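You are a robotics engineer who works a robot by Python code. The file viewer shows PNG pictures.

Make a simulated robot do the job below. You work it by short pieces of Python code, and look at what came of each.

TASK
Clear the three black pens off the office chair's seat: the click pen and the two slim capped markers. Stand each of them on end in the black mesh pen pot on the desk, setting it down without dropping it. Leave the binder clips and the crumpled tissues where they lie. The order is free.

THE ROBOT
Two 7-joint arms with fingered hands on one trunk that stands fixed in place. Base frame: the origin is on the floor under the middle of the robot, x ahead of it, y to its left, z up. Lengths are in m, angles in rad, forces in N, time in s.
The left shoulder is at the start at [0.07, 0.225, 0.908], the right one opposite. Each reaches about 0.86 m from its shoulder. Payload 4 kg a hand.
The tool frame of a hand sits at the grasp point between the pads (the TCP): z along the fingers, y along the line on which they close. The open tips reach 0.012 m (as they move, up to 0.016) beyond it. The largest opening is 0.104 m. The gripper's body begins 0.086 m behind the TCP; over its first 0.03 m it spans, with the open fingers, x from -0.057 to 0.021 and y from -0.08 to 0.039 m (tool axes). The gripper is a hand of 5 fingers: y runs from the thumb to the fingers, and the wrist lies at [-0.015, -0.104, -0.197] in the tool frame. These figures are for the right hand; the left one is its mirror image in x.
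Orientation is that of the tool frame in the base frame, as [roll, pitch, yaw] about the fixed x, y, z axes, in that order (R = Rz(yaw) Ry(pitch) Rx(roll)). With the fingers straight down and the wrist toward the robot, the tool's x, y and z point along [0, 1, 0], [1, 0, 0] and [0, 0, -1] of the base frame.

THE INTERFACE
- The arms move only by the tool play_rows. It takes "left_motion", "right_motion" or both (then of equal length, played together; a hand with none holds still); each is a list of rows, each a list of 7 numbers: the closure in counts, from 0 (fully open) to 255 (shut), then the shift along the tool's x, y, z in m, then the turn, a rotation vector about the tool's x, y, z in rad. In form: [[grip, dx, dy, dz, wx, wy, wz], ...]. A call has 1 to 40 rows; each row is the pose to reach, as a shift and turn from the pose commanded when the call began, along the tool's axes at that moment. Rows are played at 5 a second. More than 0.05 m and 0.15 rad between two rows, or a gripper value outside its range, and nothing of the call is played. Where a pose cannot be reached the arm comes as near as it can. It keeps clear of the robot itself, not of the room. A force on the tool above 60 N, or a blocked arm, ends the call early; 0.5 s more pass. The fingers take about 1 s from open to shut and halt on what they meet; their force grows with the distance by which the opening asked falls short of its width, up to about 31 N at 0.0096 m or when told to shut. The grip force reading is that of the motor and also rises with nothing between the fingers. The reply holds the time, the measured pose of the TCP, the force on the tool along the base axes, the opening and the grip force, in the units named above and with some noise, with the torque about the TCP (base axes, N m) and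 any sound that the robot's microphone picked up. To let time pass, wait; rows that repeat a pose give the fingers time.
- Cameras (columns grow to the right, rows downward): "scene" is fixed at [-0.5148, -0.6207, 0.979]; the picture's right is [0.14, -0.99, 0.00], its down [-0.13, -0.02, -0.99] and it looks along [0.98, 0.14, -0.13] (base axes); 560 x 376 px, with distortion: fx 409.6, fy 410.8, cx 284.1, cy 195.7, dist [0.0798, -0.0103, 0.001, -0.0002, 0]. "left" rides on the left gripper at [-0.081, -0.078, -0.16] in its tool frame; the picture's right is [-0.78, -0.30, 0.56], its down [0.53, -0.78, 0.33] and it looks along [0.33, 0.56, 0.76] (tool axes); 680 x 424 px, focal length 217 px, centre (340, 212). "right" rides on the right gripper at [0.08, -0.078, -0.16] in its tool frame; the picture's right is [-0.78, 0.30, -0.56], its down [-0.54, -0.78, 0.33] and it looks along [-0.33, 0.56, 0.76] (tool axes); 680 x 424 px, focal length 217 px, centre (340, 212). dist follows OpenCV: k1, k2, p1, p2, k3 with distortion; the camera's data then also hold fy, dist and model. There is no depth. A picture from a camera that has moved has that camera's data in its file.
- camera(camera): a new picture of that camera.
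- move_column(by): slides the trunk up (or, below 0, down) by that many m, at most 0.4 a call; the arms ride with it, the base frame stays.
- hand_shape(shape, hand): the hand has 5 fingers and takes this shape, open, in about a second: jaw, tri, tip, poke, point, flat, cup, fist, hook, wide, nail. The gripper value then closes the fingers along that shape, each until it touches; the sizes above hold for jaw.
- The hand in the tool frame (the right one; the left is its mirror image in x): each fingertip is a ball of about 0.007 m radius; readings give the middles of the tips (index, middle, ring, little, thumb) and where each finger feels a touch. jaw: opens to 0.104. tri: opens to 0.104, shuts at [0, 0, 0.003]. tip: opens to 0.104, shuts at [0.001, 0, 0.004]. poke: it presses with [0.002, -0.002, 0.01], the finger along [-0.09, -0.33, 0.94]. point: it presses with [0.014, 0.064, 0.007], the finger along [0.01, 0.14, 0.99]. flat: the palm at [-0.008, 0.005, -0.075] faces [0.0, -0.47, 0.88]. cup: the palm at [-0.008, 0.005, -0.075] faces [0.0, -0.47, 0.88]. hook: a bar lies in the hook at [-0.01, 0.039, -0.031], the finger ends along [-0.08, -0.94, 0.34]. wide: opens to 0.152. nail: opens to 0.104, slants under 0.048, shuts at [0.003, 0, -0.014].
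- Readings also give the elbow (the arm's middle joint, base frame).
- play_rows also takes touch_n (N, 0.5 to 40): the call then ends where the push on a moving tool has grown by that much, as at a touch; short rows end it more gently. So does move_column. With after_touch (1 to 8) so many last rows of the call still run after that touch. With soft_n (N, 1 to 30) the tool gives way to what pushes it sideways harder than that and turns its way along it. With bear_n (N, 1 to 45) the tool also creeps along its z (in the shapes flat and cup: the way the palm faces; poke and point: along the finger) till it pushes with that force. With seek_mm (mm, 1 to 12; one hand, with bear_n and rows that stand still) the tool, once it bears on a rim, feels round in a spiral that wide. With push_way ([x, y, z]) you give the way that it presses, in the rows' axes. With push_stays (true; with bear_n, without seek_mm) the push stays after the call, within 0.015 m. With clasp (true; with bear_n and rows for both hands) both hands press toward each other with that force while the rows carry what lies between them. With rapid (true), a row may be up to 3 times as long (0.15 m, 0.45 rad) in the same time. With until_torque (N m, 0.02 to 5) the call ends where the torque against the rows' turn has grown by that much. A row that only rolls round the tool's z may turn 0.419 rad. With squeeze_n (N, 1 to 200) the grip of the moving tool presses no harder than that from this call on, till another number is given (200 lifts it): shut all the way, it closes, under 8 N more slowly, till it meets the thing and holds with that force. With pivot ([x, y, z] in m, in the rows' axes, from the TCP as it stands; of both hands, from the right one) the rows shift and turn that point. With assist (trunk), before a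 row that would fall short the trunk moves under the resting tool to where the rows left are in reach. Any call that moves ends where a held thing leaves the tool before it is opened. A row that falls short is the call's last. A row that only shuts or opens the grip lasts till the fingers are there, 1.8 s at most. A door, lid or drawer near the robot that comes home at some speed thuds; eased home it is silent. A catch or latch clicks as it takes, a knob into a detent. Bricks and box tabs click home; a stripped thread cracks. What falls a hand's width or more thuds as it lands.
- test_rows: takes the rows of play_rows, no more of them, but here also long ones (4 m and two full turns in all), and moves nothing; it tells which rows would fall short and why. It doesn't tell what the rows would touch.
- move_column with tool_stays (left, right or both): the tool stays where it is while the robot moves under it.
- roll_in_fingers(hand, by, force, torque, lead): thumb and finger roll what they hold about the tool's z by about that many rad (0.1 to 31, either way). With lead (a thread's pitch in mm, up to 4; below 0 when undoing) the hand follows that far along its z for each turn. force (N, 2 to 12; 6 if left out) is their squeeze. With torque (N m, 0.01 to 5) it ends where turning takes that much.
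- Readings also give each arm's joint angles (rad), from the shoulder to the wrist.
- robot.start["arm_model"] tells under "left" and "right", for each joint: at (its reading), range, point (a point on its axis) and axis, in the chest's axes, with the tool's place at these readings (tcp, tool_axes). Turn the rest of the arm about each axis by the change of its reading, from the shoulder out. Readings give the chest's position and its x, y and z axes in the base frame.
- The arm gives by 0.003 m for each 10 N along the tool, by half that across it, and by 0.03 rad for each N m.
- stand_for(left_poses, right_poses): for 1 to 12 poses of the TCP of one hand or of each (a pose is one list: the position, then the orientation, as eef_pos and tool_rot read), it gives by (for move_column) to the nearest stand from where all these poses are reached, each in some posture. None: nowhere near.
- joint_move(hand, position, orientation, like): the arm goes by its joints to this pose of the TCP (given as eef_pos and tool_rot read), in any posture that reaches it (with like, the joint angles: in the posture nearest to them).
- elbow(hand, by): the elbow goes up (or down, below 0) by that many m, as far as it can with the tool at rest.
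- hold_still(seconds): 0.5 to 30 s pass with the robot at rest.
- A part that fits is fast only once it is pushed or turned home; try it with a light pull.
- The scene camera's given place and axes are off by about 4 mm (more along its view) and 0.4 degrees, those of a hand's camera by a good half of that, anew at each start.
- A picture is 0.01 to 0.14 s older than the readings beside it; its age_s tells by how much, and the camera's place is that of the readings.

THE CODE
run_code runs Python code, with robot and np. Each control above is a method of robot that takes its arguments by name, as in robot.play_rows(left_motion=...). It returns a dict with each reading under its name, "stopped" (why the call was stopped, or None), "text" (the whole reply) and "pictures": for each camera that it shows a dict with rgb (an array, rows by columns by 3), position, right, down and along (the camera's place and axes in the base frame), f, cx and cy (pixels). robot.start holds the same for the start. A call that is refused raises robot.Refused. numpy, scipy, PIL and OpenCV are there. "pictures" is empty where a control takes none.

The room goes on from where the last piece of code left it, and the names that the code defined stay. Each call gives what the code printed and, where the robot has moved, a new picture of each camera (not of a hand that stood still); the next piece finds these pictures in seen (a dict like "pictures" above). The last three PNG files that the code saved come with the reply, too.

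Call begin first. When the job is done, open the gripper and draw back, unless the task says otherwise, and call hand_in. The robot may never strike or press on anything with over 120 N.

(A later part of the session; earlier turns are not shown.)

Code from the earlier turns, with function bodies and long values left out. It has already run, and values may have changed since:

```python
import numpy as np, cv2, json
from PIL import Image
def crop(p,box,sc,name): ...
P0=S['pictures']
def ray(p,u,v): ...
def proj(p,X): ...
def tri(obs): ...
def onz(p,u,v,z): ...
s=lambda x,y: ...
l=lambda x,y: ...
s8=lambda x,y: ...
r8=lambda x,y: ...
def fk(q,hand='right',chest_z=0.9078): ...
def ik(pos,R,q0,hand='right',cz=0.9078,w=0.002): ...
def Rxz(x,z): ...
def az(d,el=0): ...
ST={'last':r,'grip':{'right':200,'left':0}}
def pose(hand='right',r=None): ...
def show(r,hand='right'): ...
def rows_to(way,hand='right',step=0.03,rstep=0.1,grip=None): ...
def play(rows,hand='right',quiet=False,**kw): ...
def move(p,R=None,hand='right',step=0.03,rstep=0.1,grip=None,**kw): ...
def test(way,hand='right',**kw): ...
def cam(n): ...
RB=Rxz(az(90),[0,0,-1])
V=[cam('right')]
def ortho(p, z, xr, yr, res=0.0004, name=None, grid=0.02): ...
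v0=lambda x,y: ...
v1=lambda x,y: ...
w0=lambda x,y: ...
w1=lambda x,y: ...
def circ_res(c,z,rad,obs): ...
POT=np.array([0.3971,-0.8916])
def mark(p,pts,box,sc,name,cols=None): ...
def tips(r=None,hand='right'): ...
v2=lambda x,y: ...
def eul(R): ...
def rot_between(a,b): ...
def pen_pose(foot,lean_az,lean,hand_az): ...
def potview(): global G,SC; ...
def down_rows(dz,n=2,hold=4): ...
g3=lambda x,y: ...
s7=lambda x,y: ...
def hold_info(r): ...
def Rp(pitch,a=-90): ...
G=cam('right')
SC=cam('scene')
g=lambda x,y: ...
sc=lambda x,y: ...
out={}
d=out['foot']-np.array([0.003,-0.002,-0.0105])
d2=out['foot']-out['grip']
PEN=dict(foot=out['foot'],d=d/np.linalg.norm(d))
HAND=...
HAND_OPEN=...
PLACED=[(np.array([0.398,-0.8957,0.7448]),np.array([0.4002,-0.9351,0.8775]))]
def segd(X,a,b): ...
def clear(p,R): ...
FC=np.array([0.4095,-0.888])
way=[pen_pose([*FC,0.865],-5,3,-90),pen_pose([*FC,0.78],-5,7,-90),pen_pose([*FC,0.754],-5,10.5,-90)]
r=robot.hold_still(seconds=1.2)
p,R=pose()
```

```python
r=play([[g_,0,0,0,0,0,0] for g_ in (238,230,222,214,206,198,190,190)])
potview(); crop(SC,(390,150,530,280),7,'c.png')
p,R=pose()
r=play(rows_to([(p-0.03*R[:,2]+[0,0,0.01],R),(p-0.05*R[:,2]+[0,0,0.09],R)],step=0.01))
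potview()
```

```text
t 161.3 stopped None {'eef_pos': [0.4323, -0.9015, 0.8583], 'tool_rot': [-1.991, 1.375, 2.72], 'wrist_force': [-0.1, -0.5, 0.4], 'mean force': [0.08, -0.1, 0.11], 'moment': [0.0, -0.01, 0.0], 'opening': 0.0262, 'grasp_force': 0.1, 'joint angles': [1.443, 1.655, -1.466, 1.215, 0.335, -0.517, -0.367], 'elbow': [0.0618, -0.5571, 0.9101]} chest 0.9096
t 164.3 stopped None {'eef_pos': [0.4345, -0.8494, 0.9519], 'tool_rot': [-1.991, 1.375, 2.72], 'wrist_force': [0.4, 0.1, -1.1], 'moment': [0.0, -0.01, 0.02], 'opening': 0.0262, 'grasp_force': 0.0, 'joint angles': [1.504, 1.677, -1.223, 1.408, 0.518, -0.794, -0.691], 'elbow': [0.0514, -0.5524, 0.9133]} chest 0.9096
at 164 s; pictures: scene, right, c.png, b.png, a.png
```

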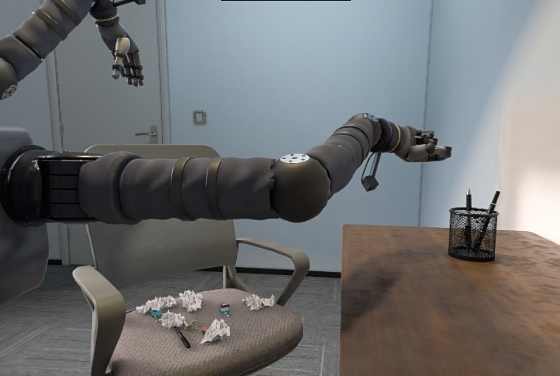

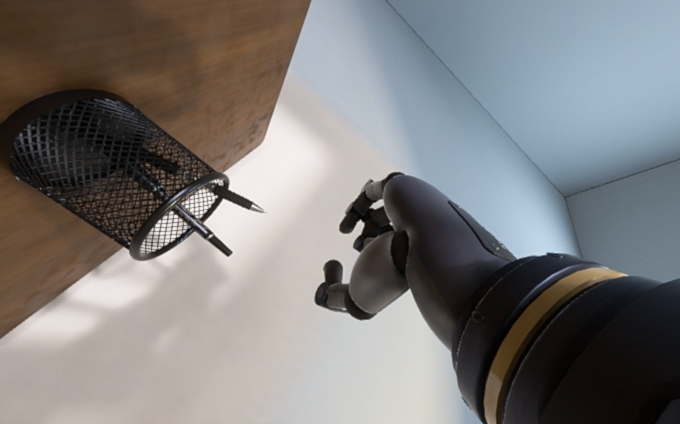

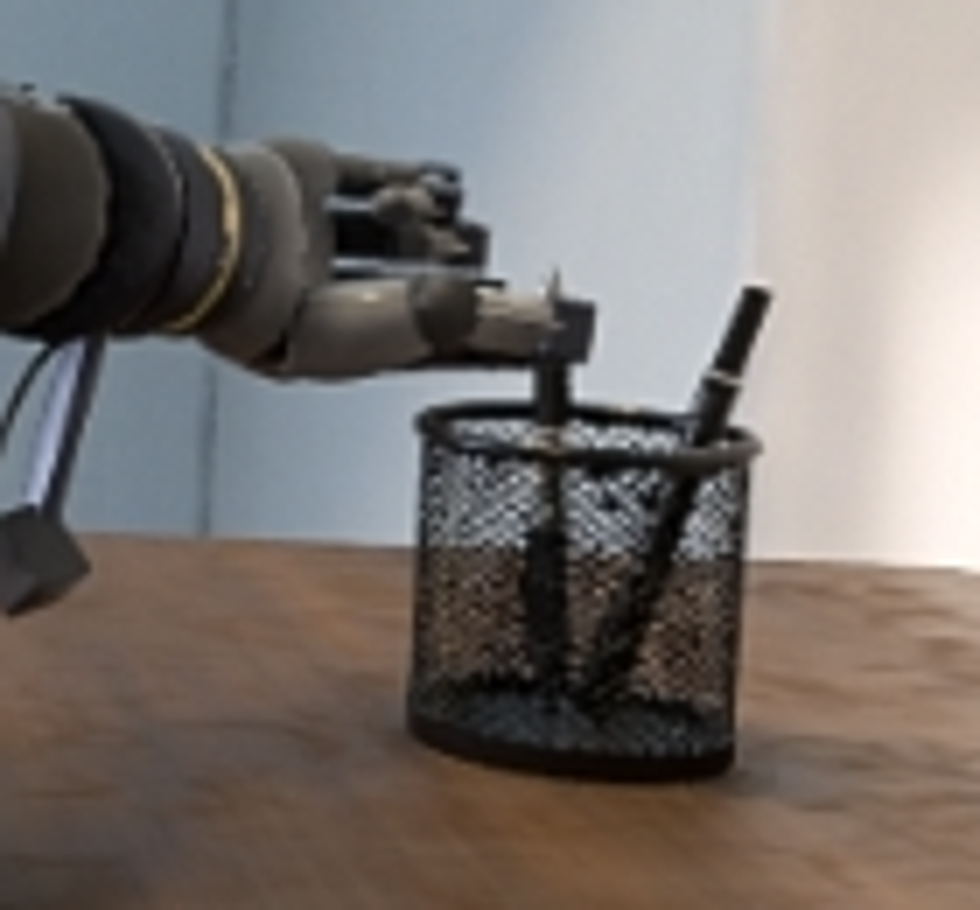

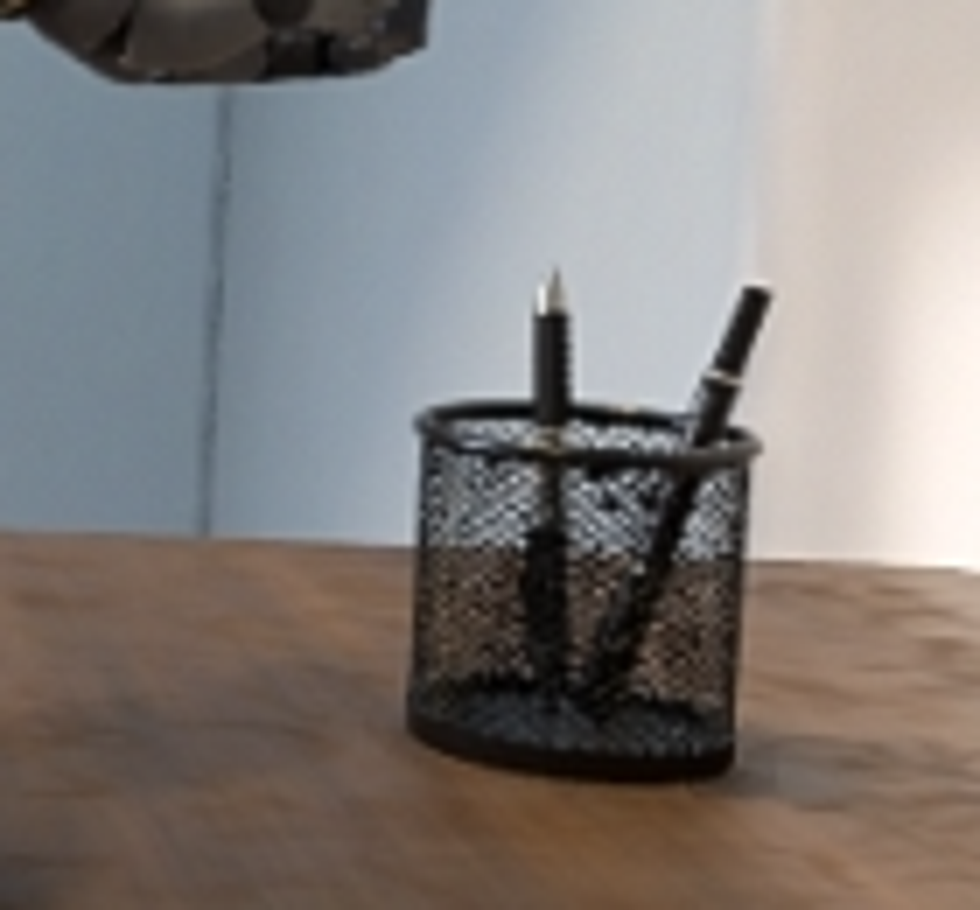

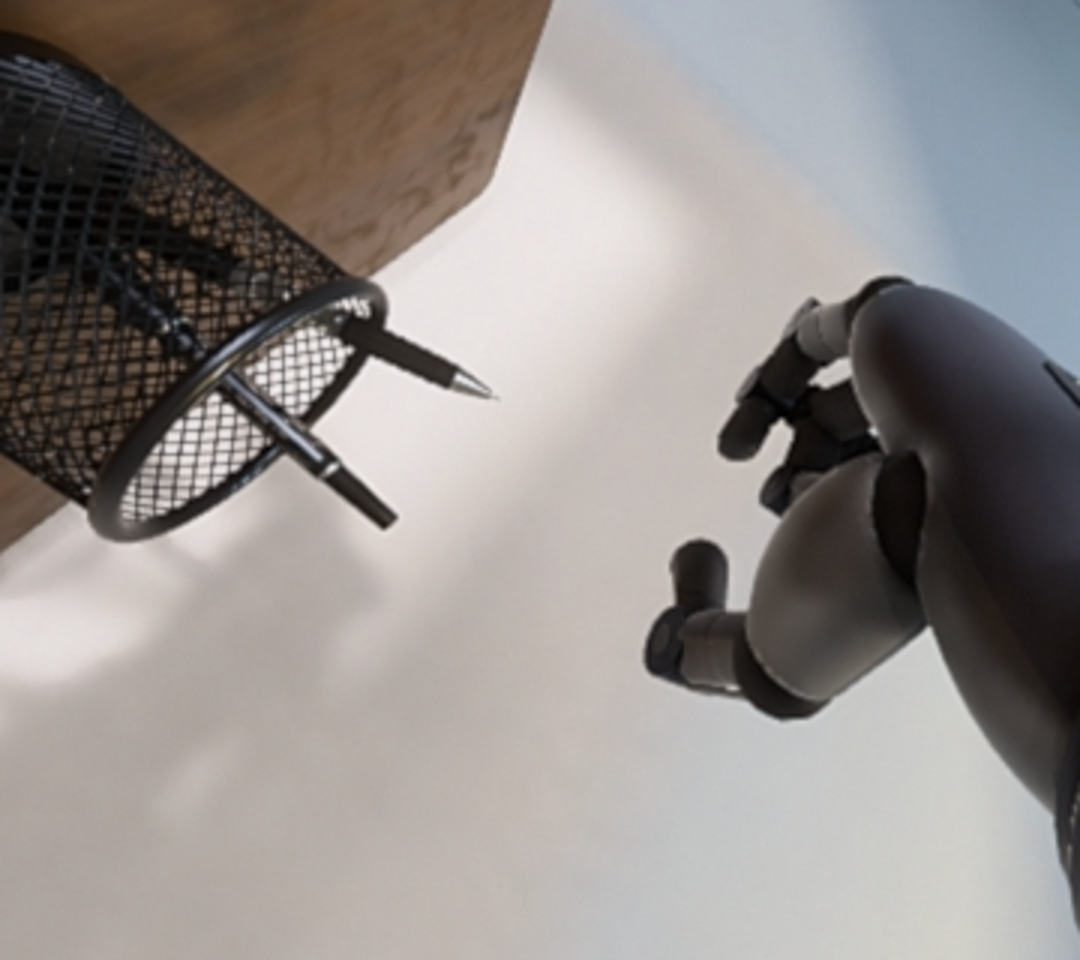

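```python
X,e=tri([g3(497,399),s7(556,268)]);print('C top',X,e); PLACED.append((np.array([0.4093,-0.8887,0.7437]),X))
print('B top',tri([g3(392,523),s7(757,290)]))
ims=[]
for z in (0.62,0.635,0.65):
    a=ortho(P0['right'],z,(0.25,0.6),(-0.25,0.15),res=0.001,grid=0.05); b=ortho(P0['left'],z,(0.25,0.6),(-0.25,0.15),res=0.001,grid=0.05)
    ims.append(np.vstack([a,b,cv2.addWeighted(a,.5,b,.5,0)]))
Image.fromarray(np.hstack(ims)).save('a.png')
crop(P0['scene'],(50,240,170,376),7,'b.png')
ortho(V[1],0.4705,(0.40,0.58),(-0.30,-0.12),res=0.0002,grid=0.01,name='c.png')
for a_ in (140,170,200,218.7):
    for cz in (0.85,0.908,1.0):
        q,e=ik(np.array([0.46,-0.217,0.458]),Rxz(az(a_),[0,0,-1]),[0.6,1.0,-1.2,1.6,1.2,-0.7,-1.0],cz=cz); J=fk(q,chest_z=cz)[2]; print(a_,cz,np.round(q,2),round(e,4),J[3],J[5])
```

```text
C top [ 0.4428 -0.892   0.8789] [[-0.2, -0.2], [-0.0, -0.1]]
B top (array([ 0.402 , -0.9357,  0.8777]), [[-0.4, -0.3], [0.0, -0.2]])
140 0.85 [ 0.58  1.07 -1.    1.94  1.14 -0.78 -0.14] 0.0 [ 0.1739 -0.5069  0.7126] [ 0.4044 -0.3067  0.6553]
140 0.908 [ 0.49  1.   -1.01  1.81  1.1  -0.69 -0.22] 0.0 [ 0.1713 -0.4925  0.7427] [ 0.4044 -0.3067  0.6553]
140 1.0 [ 0.42  0.85 -1.04  1.54  1.14 -0.54 -0.42] 0.0 [ 0.1726 -0.4611  0.793 ] [ 0.4044 -0.3067  0.6553]
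170 0.85 [ 0.73  1.01 -1.07  1.74  1.63 -0.97 -0.94] 0.0 [ 0.2044 -0.4942  0.7138] [ 0.4566 -0.3224  0.6553]
170 0.908 [ 0.65  0.93 -1.09  1.61  1.62 -0.9  -1.05] 0.0 [ 0.2047 -0.4798  0.7466] [ 0.4566 -0.3224  0.6553]
170 1.0 [ 0.54  0.78 -1.07  1.34  1.63 -0.83 -1.28] 0.0 [ 0.206  -0.4437  0.7931] [ 0.4566 -0.3224  0.6553]
200 0.85 [ 0.82  0.86 -1.07  1.53  1.76 -1.33 -1.46] 0.0 [ 0.2436 -0.4636  0.7015] [ 0.5097 -0.31    0.6553]
200 0.908 [ 0.75  0.79 -1.09  1.41  1.72 -1.27 -1.57] 0.0 [ 0.2432 -0.4477  0.7362] [ 0.5097 -0.31    0.6553]
200 1.0 [ 0.66  0.64 -1.09  1.11  1.68 -1.21 -1.78] 0.0 [ 0.2466 -0.4075  0.7887] [ 0.5097 -0.31    0.6553]
218.7 0.85 [ 0.89  0.77 -1.12  1.43  1.75 -1.54 -1.72] 0.0 [ 0.2697 -0.4412  0.6999] [ 0.5369 -0.2891  0.6553]
218.7 0.908 [ 0.83  0.7  -1.14  1.29  1.7  -1.47 -1.83] 0.0 [ 0.2691 -0.4245  0.7357] [ 0.5369 -0.2891  0.6553]
218.7 1.0 [ 0.74  0.55 -1.14  0.98  1.64 -1.4  -2.04] 0.0001 [ 0.273  -0.381   0.7912] [ 0.5369 -0.2891  0.6554]
at 164 s; pictures: a.png, b.png, c.png
```

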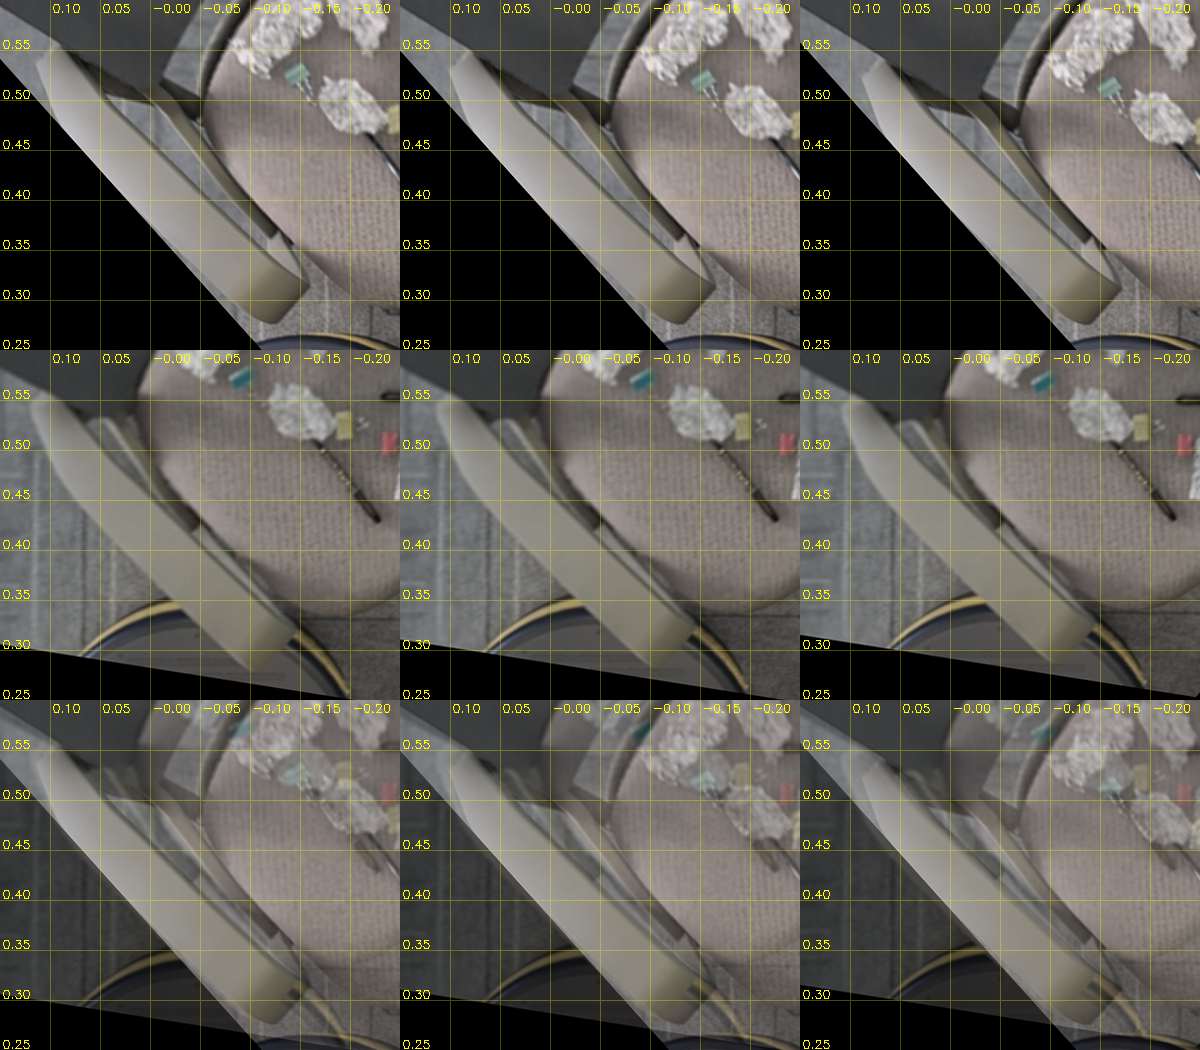

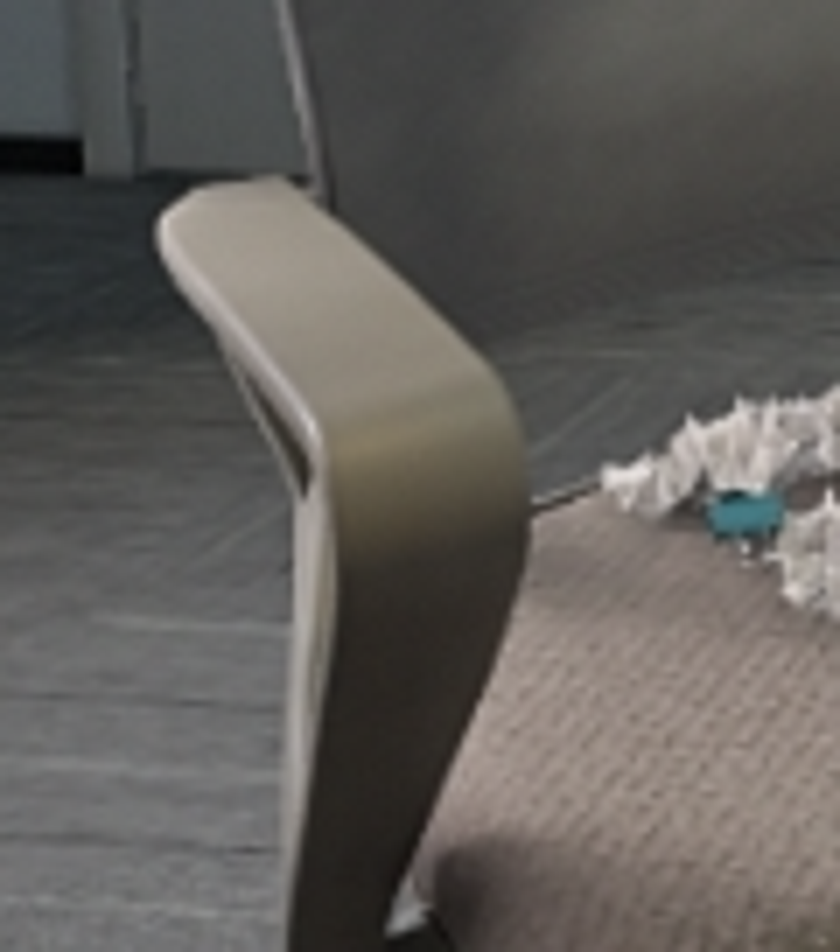

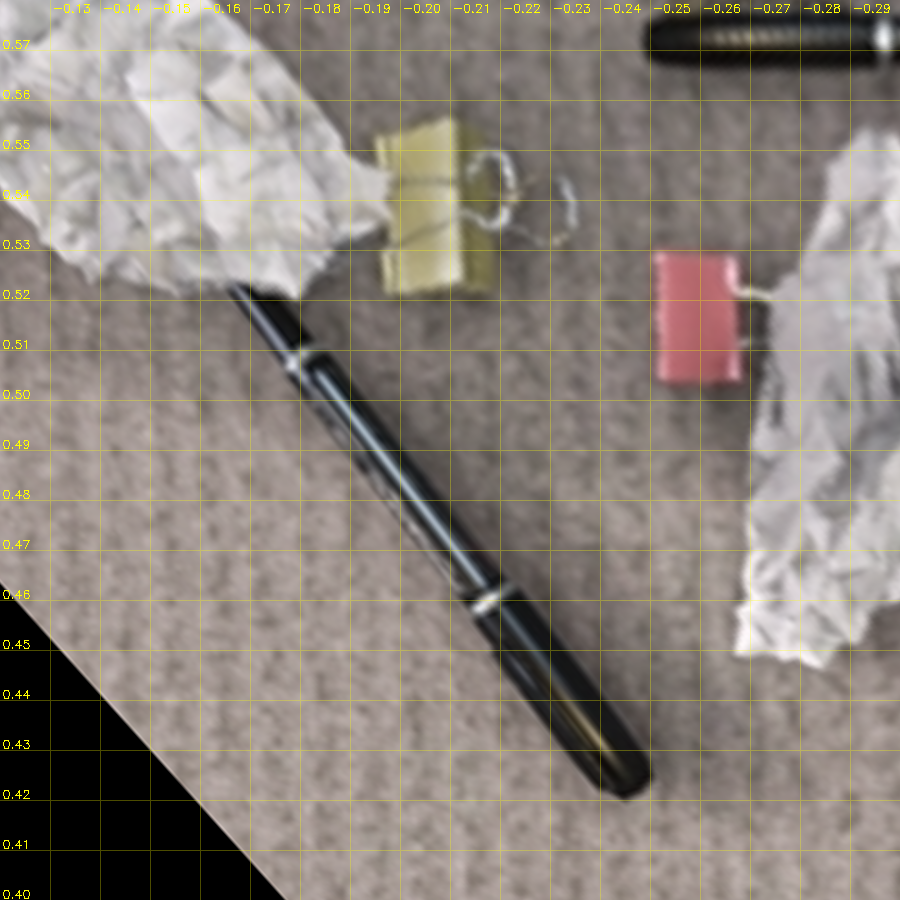

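```python
way=[([0.45,-0.65,1.0],Rp(45)),([0.50,-0.45,0.92],Rp(75)),([0.53,-0.37,0.75],RB)]
r=play(rows_to(way,step=0.035,rstep=0.1,grip=200))
RA=Rxz(az(217.8),[0,0,-1])
way=[([0.52,-0.30,0.64],Rxz(az(150),[0,0,-1])),([0.49,-0.22,0.58],RA)]
test(way+[([0.482,-0.2007,0.456],RA)])
r=play(rows_to(way[:1],step=0.03,rstep=0.1))
r=play(rows_to(way[1:],step=0.03,rstep=0.1))
A1=cam('right')
ortho(A1,0.4705,(0.40,0.58),(-0.30,-0.12),res=0.0002,grid=0.01,name='c.png')
```

```text
t 169.0 stopped None {'eef_pos': [0.5304, -0.3721, 0.7485], 'tool_rot': [-3.137, 0.003, 1.565], 'wrist_force': [-0.1, 0.5, 1.4], 'moment': [0.0, 0.0, 0.02], 'opening': 0.022, 'grasp_force': 0.0, 'joint angles': [1.271, 1.33, -1.107, 1.951, 1.196, -1.234, 0.637], 'elbow': [0.1658, -0.5406, 0.8907]} chest 0.9096
every row is in reach
right fingertips at the last pose, as now bent (base frame): [[0.468, -0.188, 0.47], [0.491, -0.198, 0.504], [0.506, -0.19, 0.512], [0.515, -0.184, 0.518], [0.492, -0.216, 0.471]]
t 171.6 stopped None {'eef_pos': [0.5204, -0.2999, 0.6393], 'tool_rot': [3.14, -0.001, 2.621], 'wrist_force': [0.1, 0.6, 0.5], 'moment': [0.02, 0.0, 0.03], 'opening': 0.022, 'grasp_force': 0.3, 'joint angles': [1.115, 1.194, -1.201, 1.705, 1.796, -1.005, -0.688], 'elbow': [0.1968, -0.5222, 0.8495]} chest 0.9063
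t 174.4 stopped None {'eef_pos': [0.4898, -0.2202, 0.5801], 'tool_rot': [-3.141, 0.0, -2.483], 'wrist_force': [0.3, 0.3, 0.4], 'moment': [-0.01, 0.0, -0.01], 'opening': 0.022, 'grasp_force': 0.0, 'joint angles': [1.115, 0.782, -1.251, 1.395, 1.902, -1.569, -1.681], 'elbow': [0.2949, -0.4451, 0.8047]} chest 0.9072
at 174 s; pictures: scene, right, c.png
```

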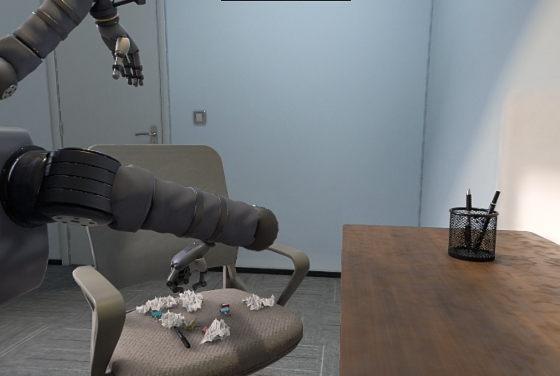

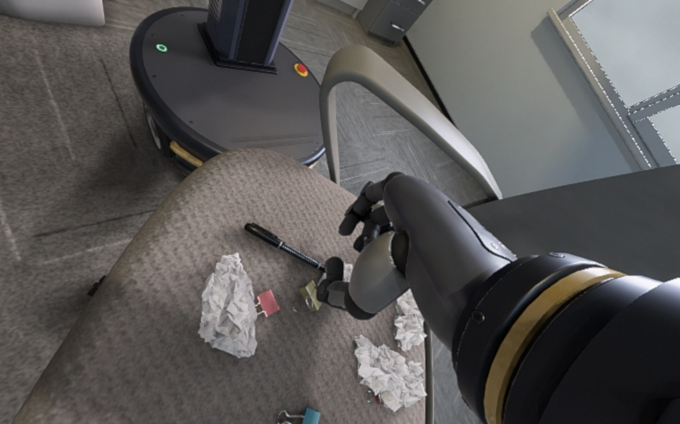

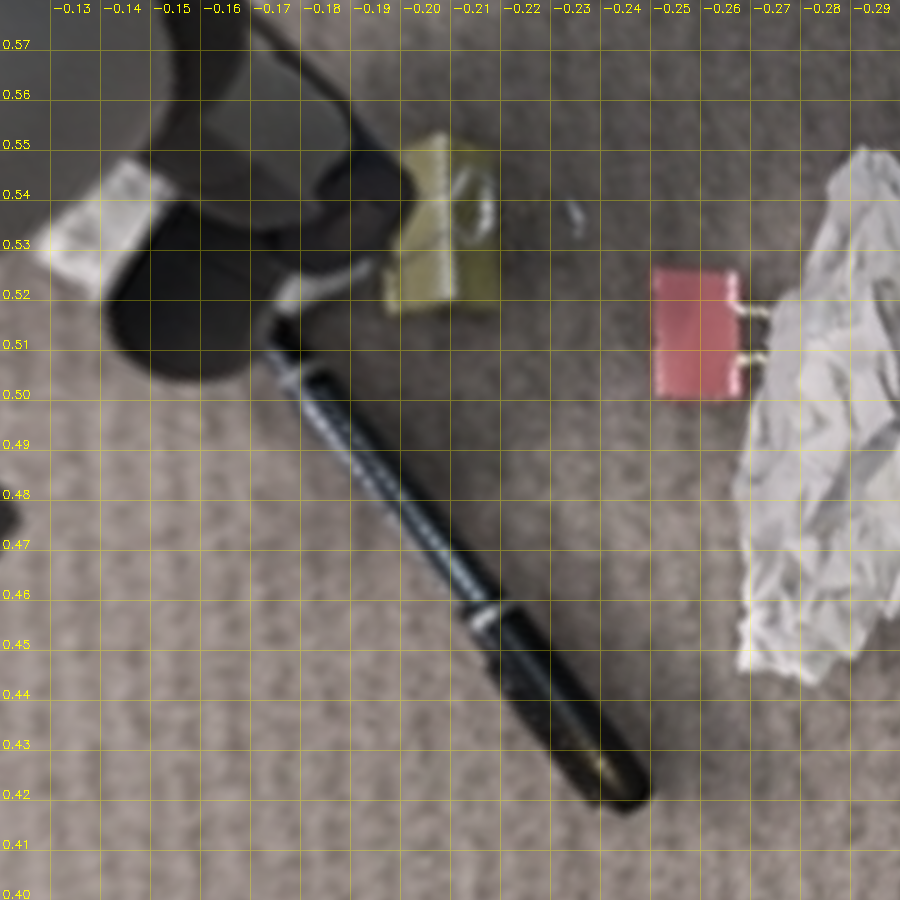

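```python
RA=Rxz(az(218.4),[0,0,-1]); PA=np.array([0.4800,-0.2000])
r=move([*PA,0.52],RA,step=0.015,grip=208)
r=move([*PA,0.482],RA,step=0.006,touch_n=1.5)
G=cam('right');SC=cam('scene');T=tips();print(T[0],T[4])
p,R=pose(); kn=p+R@np.array([0.003,-0.047,0])
mark(G,[T[0],T[4],[*T[0][:2],0.4725],[*T[4][:2],0.4725],[*kn[:2],0.4725]],(180,160,420,360),4,'a.png',cols=[(255,0,0)]*2+[(0,255,0)]*3)
crop(SC,(130,260,250,360),8,'b.png')
```

```text
t 175.8 stopped None {'eef_pos': [0.4798, -0.1998, 0.5194], 'tool_rot': [3.141, 0.0, -2.467], 'wrist_force': [-0.5, 0.5, 0.0], 'moment': [-0.02, 0.04, -0.03], 'opening': 0.0189, 'grasp_force': 0.1, 'joint angles': [1.028, 0.723, -1.295, 1.349, 1.847, -1.47, -1.733], 'elbow': [0.2939, -0.4311, 0.7801]} chest 0.9099
t 177.8 stopped None {'eef_pos': [0.48, -0.2002, 0.4826], 'tool_rot': [-3.141, 0.0, -2.473], 'wrist_force': [0.4, -0.3, -0.4], 'moment': [-0.04, 0.0, -0.03], 'opening': 0.0189, 'grasp_force': 0.1, 'joint angles': [0.976, 0.686, -1.3, 1.269, 1.819, -1.431, -1.796], 'elbow': [0.2951, -0.4179, 0.7637]} chest 0.9099
[ 0.4674 -0.1884  0.4956] [ 0.4889 -0.2157  0.4982]
at 178 s; pictures: scene, right, a.png, b.png
```

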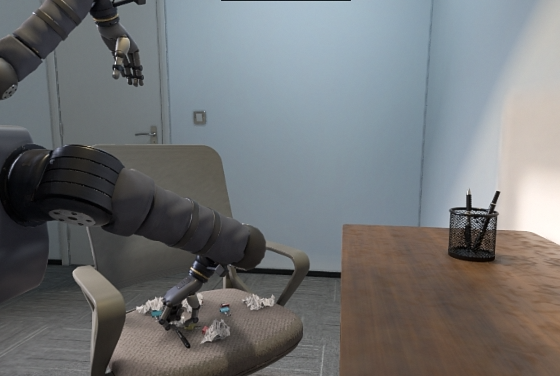

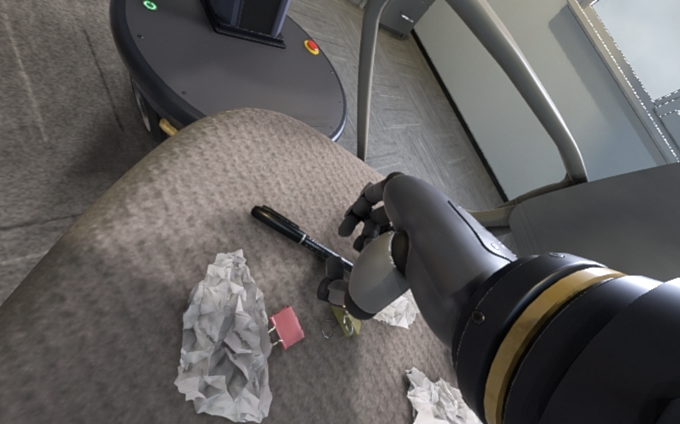

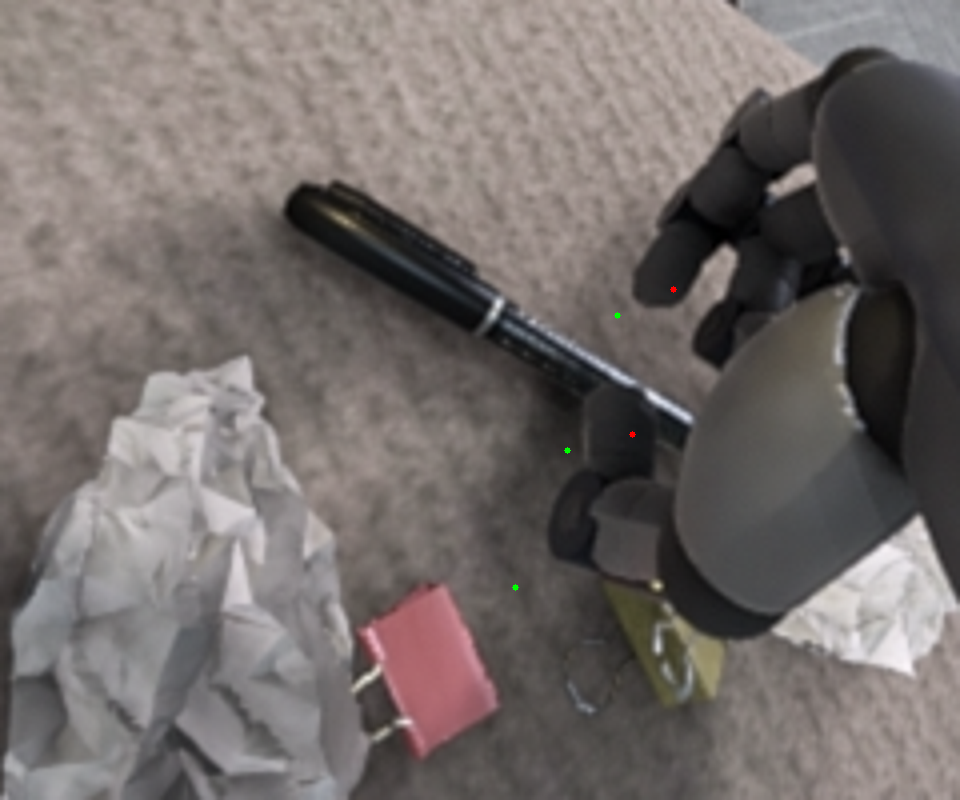

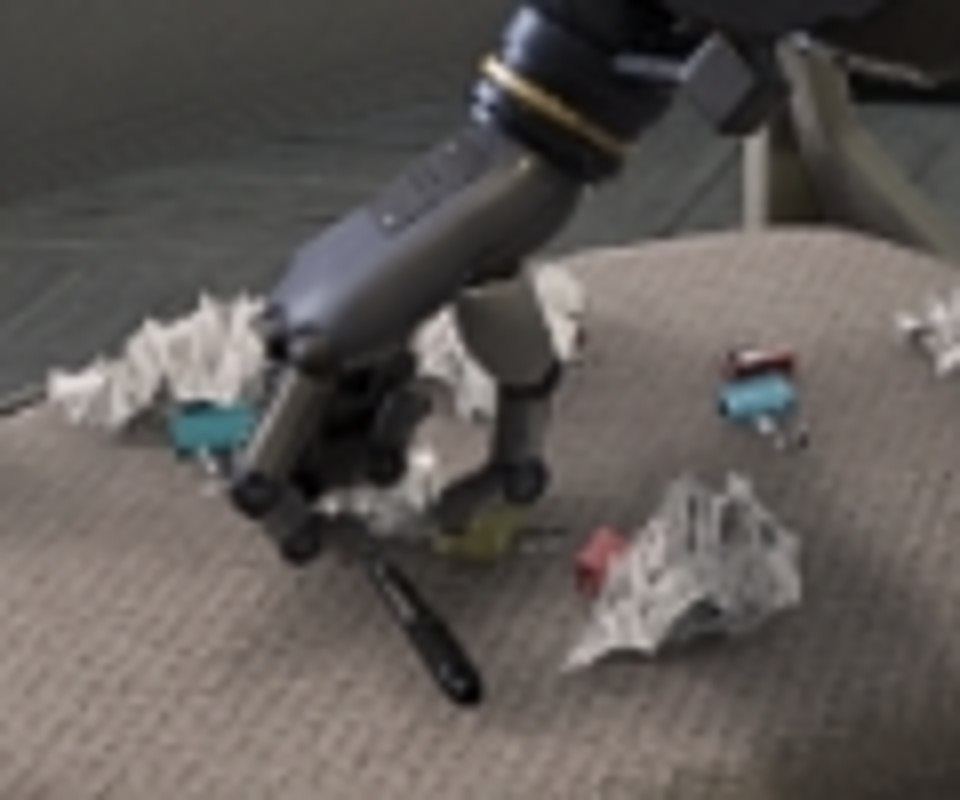

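```python
r=move([*PA,0.452],RA,step=0.002,touch_n=2.0)
G=cam('right');SC=cam('scene');T=tips();print(T[0],T[4])
mark(G,[T[0],T[4]],(180,160,420,360),4,'a.png')
crop(SC,(130,260,250,360),8,'b.png')
```

```text
t 181.2 stopped stopped in row 15 (right hand): the force on the tool changed by as much as was asked; the commanded pose now lies on the row's line, as far along as the tool got {'eef_pos': [0.4793, -0.2002, 0.4569], 'tool_rot': [-3.141, 0.0, -2.475], 'wrist_force': [-0.3, 1.4, 1.0], 'moment': [-0.01, -0.01, 0.0], 'opening': 0.0189, 'grasp_force': 0.1, 'joint angles': [0.965, 0.654, -1.339, 1.203, 1.827, -1.395, -1.845], 'elbow': [0.2965, -0.4125, 0.7585]} chest 0.9093
   > right_touch: [[0.0066, 0.0133, -0.0061], -, -, -, -]
   > stopped in row 15 (right hand): the force on the tool changed by as much as was asked; the commanded pose now lies on the row's line, as far along as the tool got
[ 0.4663 -0.189   0.4714] [ 0.4882 -0.2157  0.4725]
at 181 s; pictures: scene, right, a.png, b.png
```

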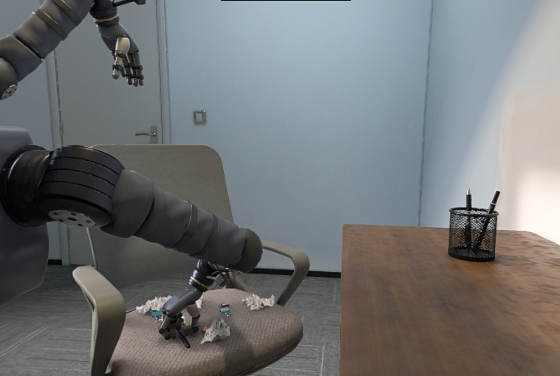

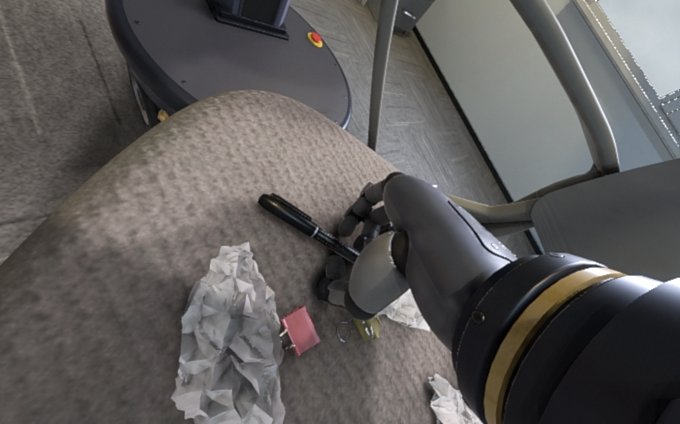

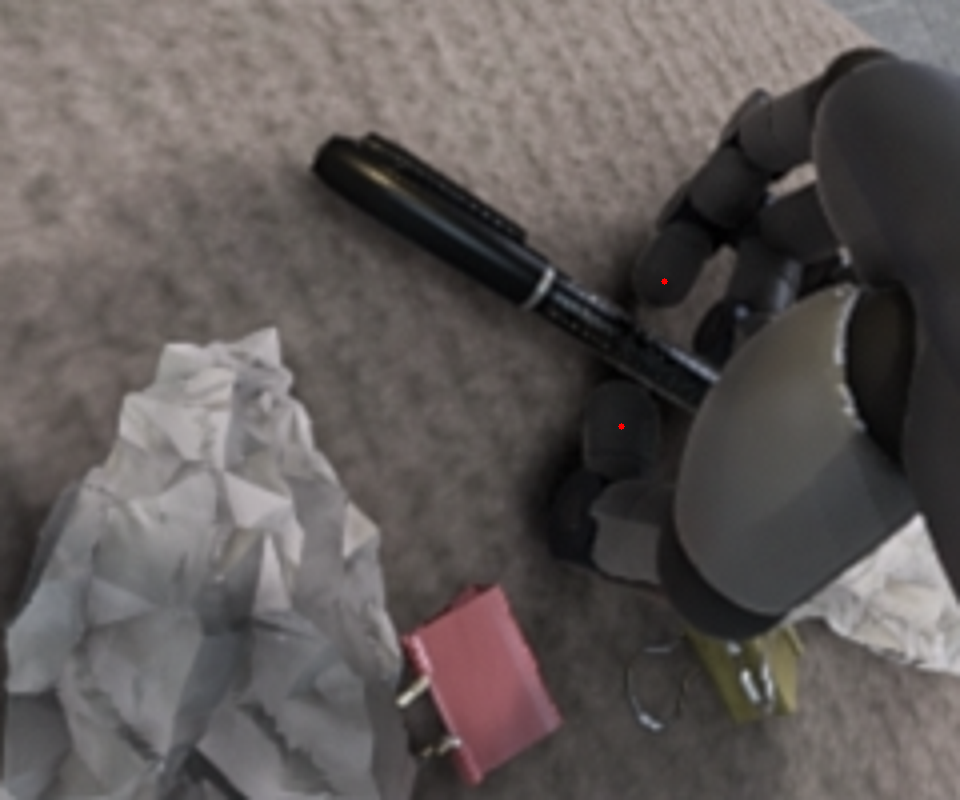

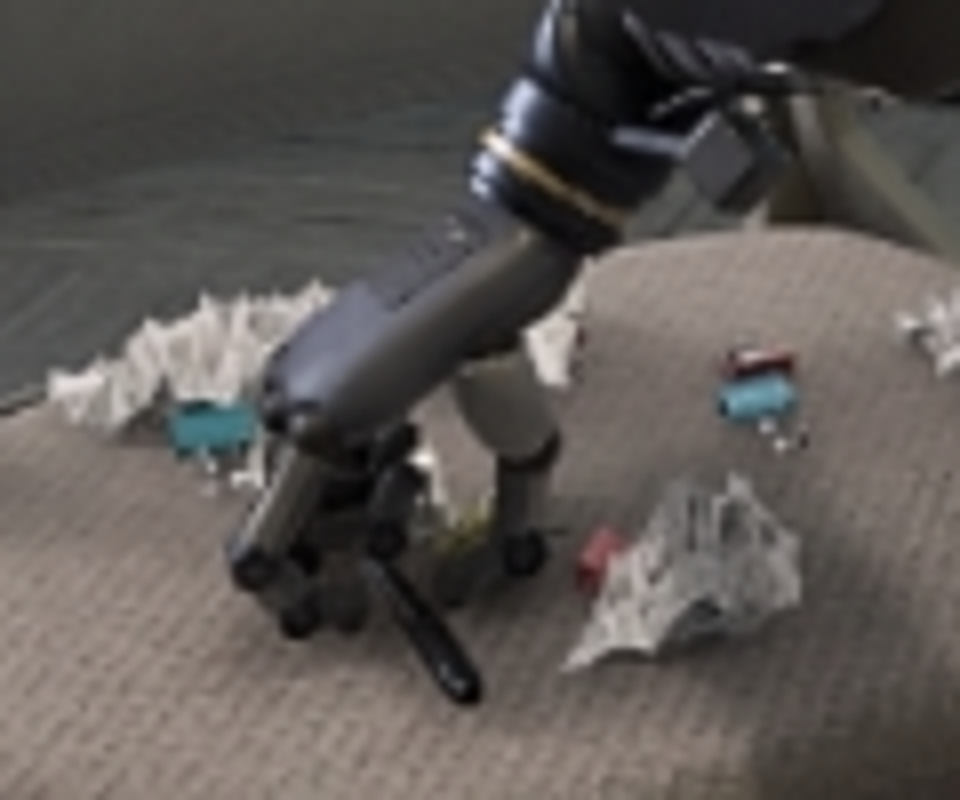

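```python
r=play([[208,0,0,0,0,0,0]]*4,bear_n=3.5,quiet=True)
r=play([[255,0,0,0,0,0,0]]*4,bear_n=3.5,squeeze_n=5); print(hold_info(r))
rows=[[255,0,0,-0.0015,0,0,0],[255,0.001,0,-0.003,0,0,0]]+[[255,0.005*i,0,-0.003,0,0,0] for i in range(1,6)]+[[255,0.025,0,-0.003-0.007*i,0,0,0] for i in (1,2,3)]
r=play(rows); print(hold_info(r))
r=robot.hold_still(seconds=1); ST['last']=r; print(hold_info(r))
G=cam('right');SC=cam('scene')
crop(G,(180,160,420,360),4,'a.png')
crop(SC,(130,260,250,360),8,'b.png')
```

```text
t 183.8 stopped None {'eef_pos': [0.4796, -0.1987, 0.4577], 'tool_rot': [-3.141, 0.0, -2.475], 'wrist_force': [-0.3, 1.7, 2.8], 'mean force': [-0.36, 1.08, 3.14], 'moment': [0.01, 0.02, 0.01], 'opening': 0.0081, 'grasp_force': 5.0, 'joint angles': [0.963, 0.653, -1.339, 1.199, 1.826, -1.393, -1.847], 'elbow': [0.2975, -0.4099, 0.7559]} chest 0.9093
   > right_touch: [[0.0044, 0.0079, -0.0115], -, -, -, [0.0029, -0.0071, -0.015]]
(183.8, 0.0081, 5.0, ['right_touch: [[0.0044, 0.0079, -0.0115], -, -, -, [0.0029, -0.0071, -0.015]]'], [0.004, 0.0091, -0.015], [0.0032, -0.0125, -0.0159])
t 186.2 stopped None {'eef_pos': [0.4589, -0.2151, 0.4804], 'tool_rot': [-3.141, 0.0, -2.475], 'wrist_force': [-0.7, 0.7, 0.4], 'moment': [-0.01, 0.0, -0.02], 'opening': 0.0064, 'grasp_force': 4.7, 'joint angles': [0.955, 0.757, -1.314, 1.353, 1.829, -1.403, -1.791], 'elbow': [0.2778, -0.4367, 0.7697]} chest 0.9093
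   > right_touch: [[0.0023, 0.0039, -0.0137], -, -, -, [0.0033, -0.0061, -0.0142]]
(186.2, 0.0064, 4.7, ['right_touch: [[0.0023, 0.0039, -0.0137], -, -, -, [0.0033, -0.0061, -0.0142]]'], [0.0043, 0.0089, -0.0135], [0.002, -0.0116, -0.0149])
(187.2, 0.0064, 4.7, ['right_touch: [[0.0029, 0.0046, -0.0135], -, -, -, [0.0035, -0.0055, -0.0141]]'], [0.0043, 0.0089, -0.0135], [0.002, -0.0116, -0.0149])
at 187 s; pictures: scene, right, a.png, b.png
```

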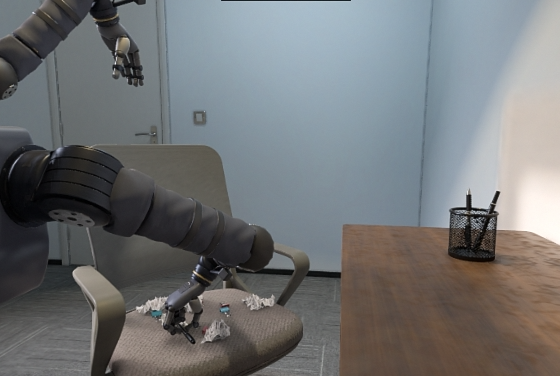

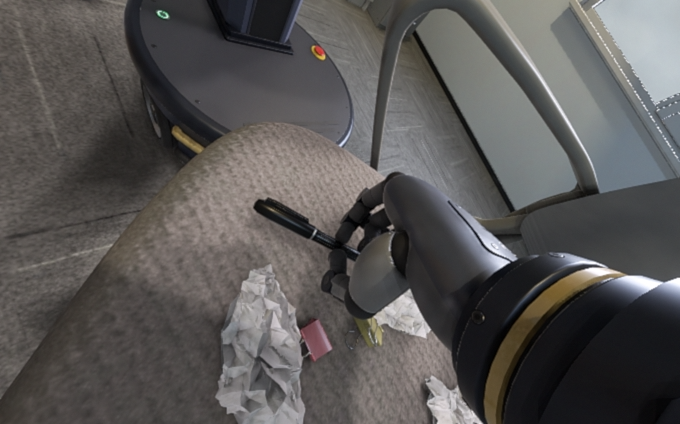

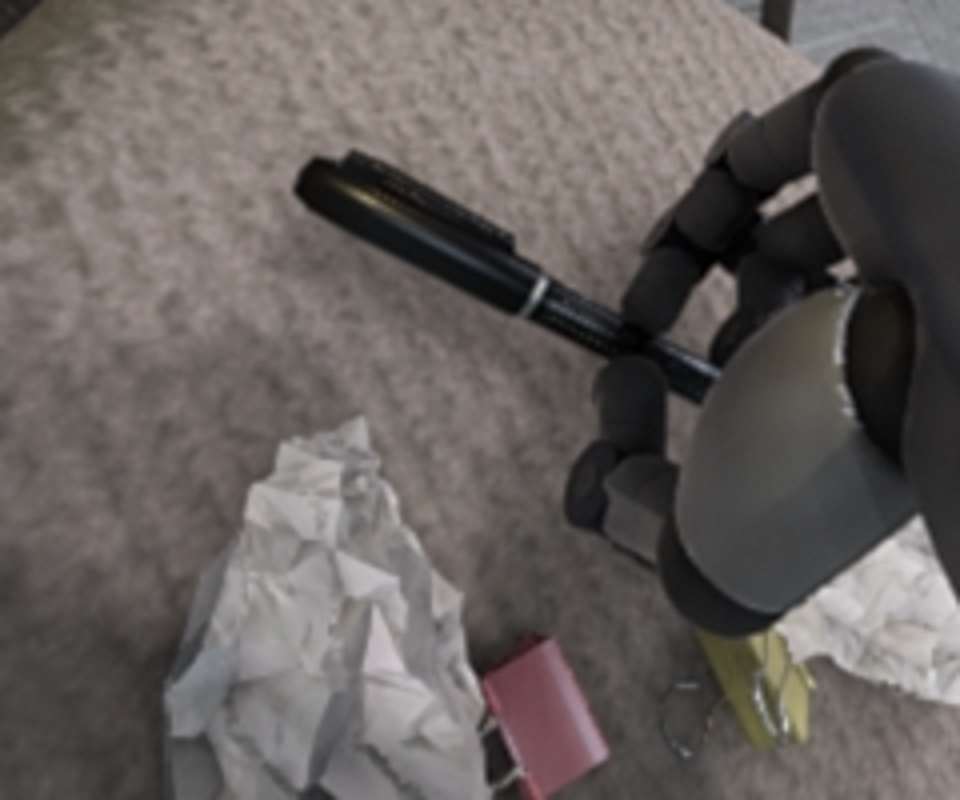

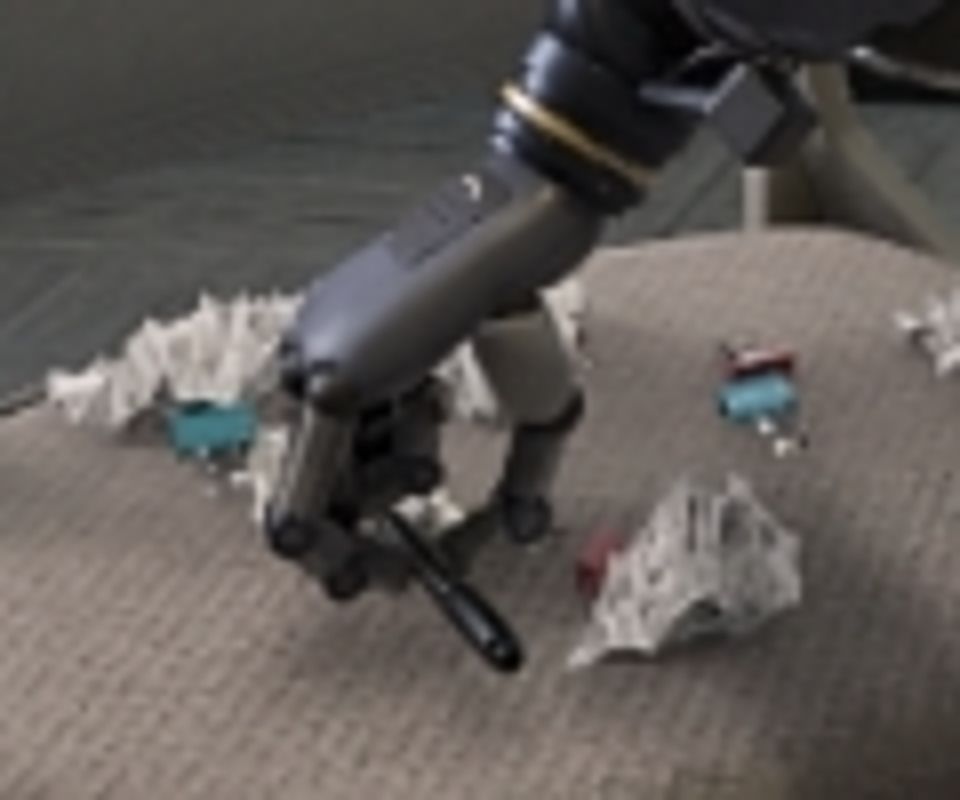

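```python
way=[([0.46,-0.217,0.53],RA),([0.53,-0.29,0.535],Rxz(az(154),[0,0,-1])),([0.595,-0.335,0.53],RB)]
test(way+[([0.595,-0.335,0.457],RB)],step=0.012,rstep=0.09)
r=play(rows_to(way,step=0.01,rstep=0.075)); print(hold_info(r))
if r['stopped'] is None:
    r=move([0.595,-0.335,0.478],RB,step=0.008); print(hold_info(r))
G=cam('right');SC=cam('scene')
crop(G,(160,140,420,340),4,'a.png')
crop(SC,(130,260,310,360),6,'b.png')
```

```text
every row is in reach
right fingertips at the last pose, as now bent (base frame): [[0.604, -0.331, 0.469], [0.592, -0.344, 0.512], [0.59, -0.36, 0.519], [0.589, -0.372, 0.524], [0.583, -0.333, 0.47]]
t 194.8 stopped None {'eef_pos': [0.5949, -0.3341, 0.5281], 'tool_rot': [-3.141, 0.002, 1.572], 'wrist_force': [-0.2, 0.3, -0.2], 'moment': [-0.03, 0.02, -0.03], 'opening': 0.0052, 'grasp_force': 4.9, 'joint angles': [0.904, 1.011, -1.211, 1.599, 0.778, -0.848, 0.768], 'elbow': [0.2256, -0.4946, 0.7955]} chest 0.9091
   > right_touch: [[0.0029, 0.0021, -0.0128], -, -, -, [0.0029, -0.0072, -0.0143]]
(194.8, 0.0052, 4.9, ['right_touch: [[0.0029, 0.0021, -0.0128], -, -, -, [0.0029, -0.0072, -0.0143]]'], [0.0041, 0.0078, -0.0143], [0.002, -0.0116, -0.0149])
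t 196.8 stopped None {'eef_pos': [0.5951, -0.335, 0.4783], 'tool_rot': [3.141, 0.002, 1.572], 'wrist_force': [1.1, -0.5, -1.4], 'moment': [0.03, 0.0, 0.0], 'opening': 0.0052, 'grasp_force': 4.8, 'joint angles': [0.852, 0.958, -1.253, 1.499, 0.712, -0.744, 0.799], 'elbow': [0.2314, -0.4849, 0.7768]} chest 0.9068
   > right_touch: [[0.0032, 0.0033, -0.0131], -, -, -, [0.0025, -0.0056, -0.0138]]
(196.8, 0.0052, 4.8, ['right_touch: [[0.0032, 0.0033, -0.0131], -, -, -, [0.0025, -0.0056, -0.0138]]'], [0.0041, 0.0078, -0.0143], [0.002, -0.0116, -0.0149])
at 197 s; pictures: scene, right, a.png, b.png
```

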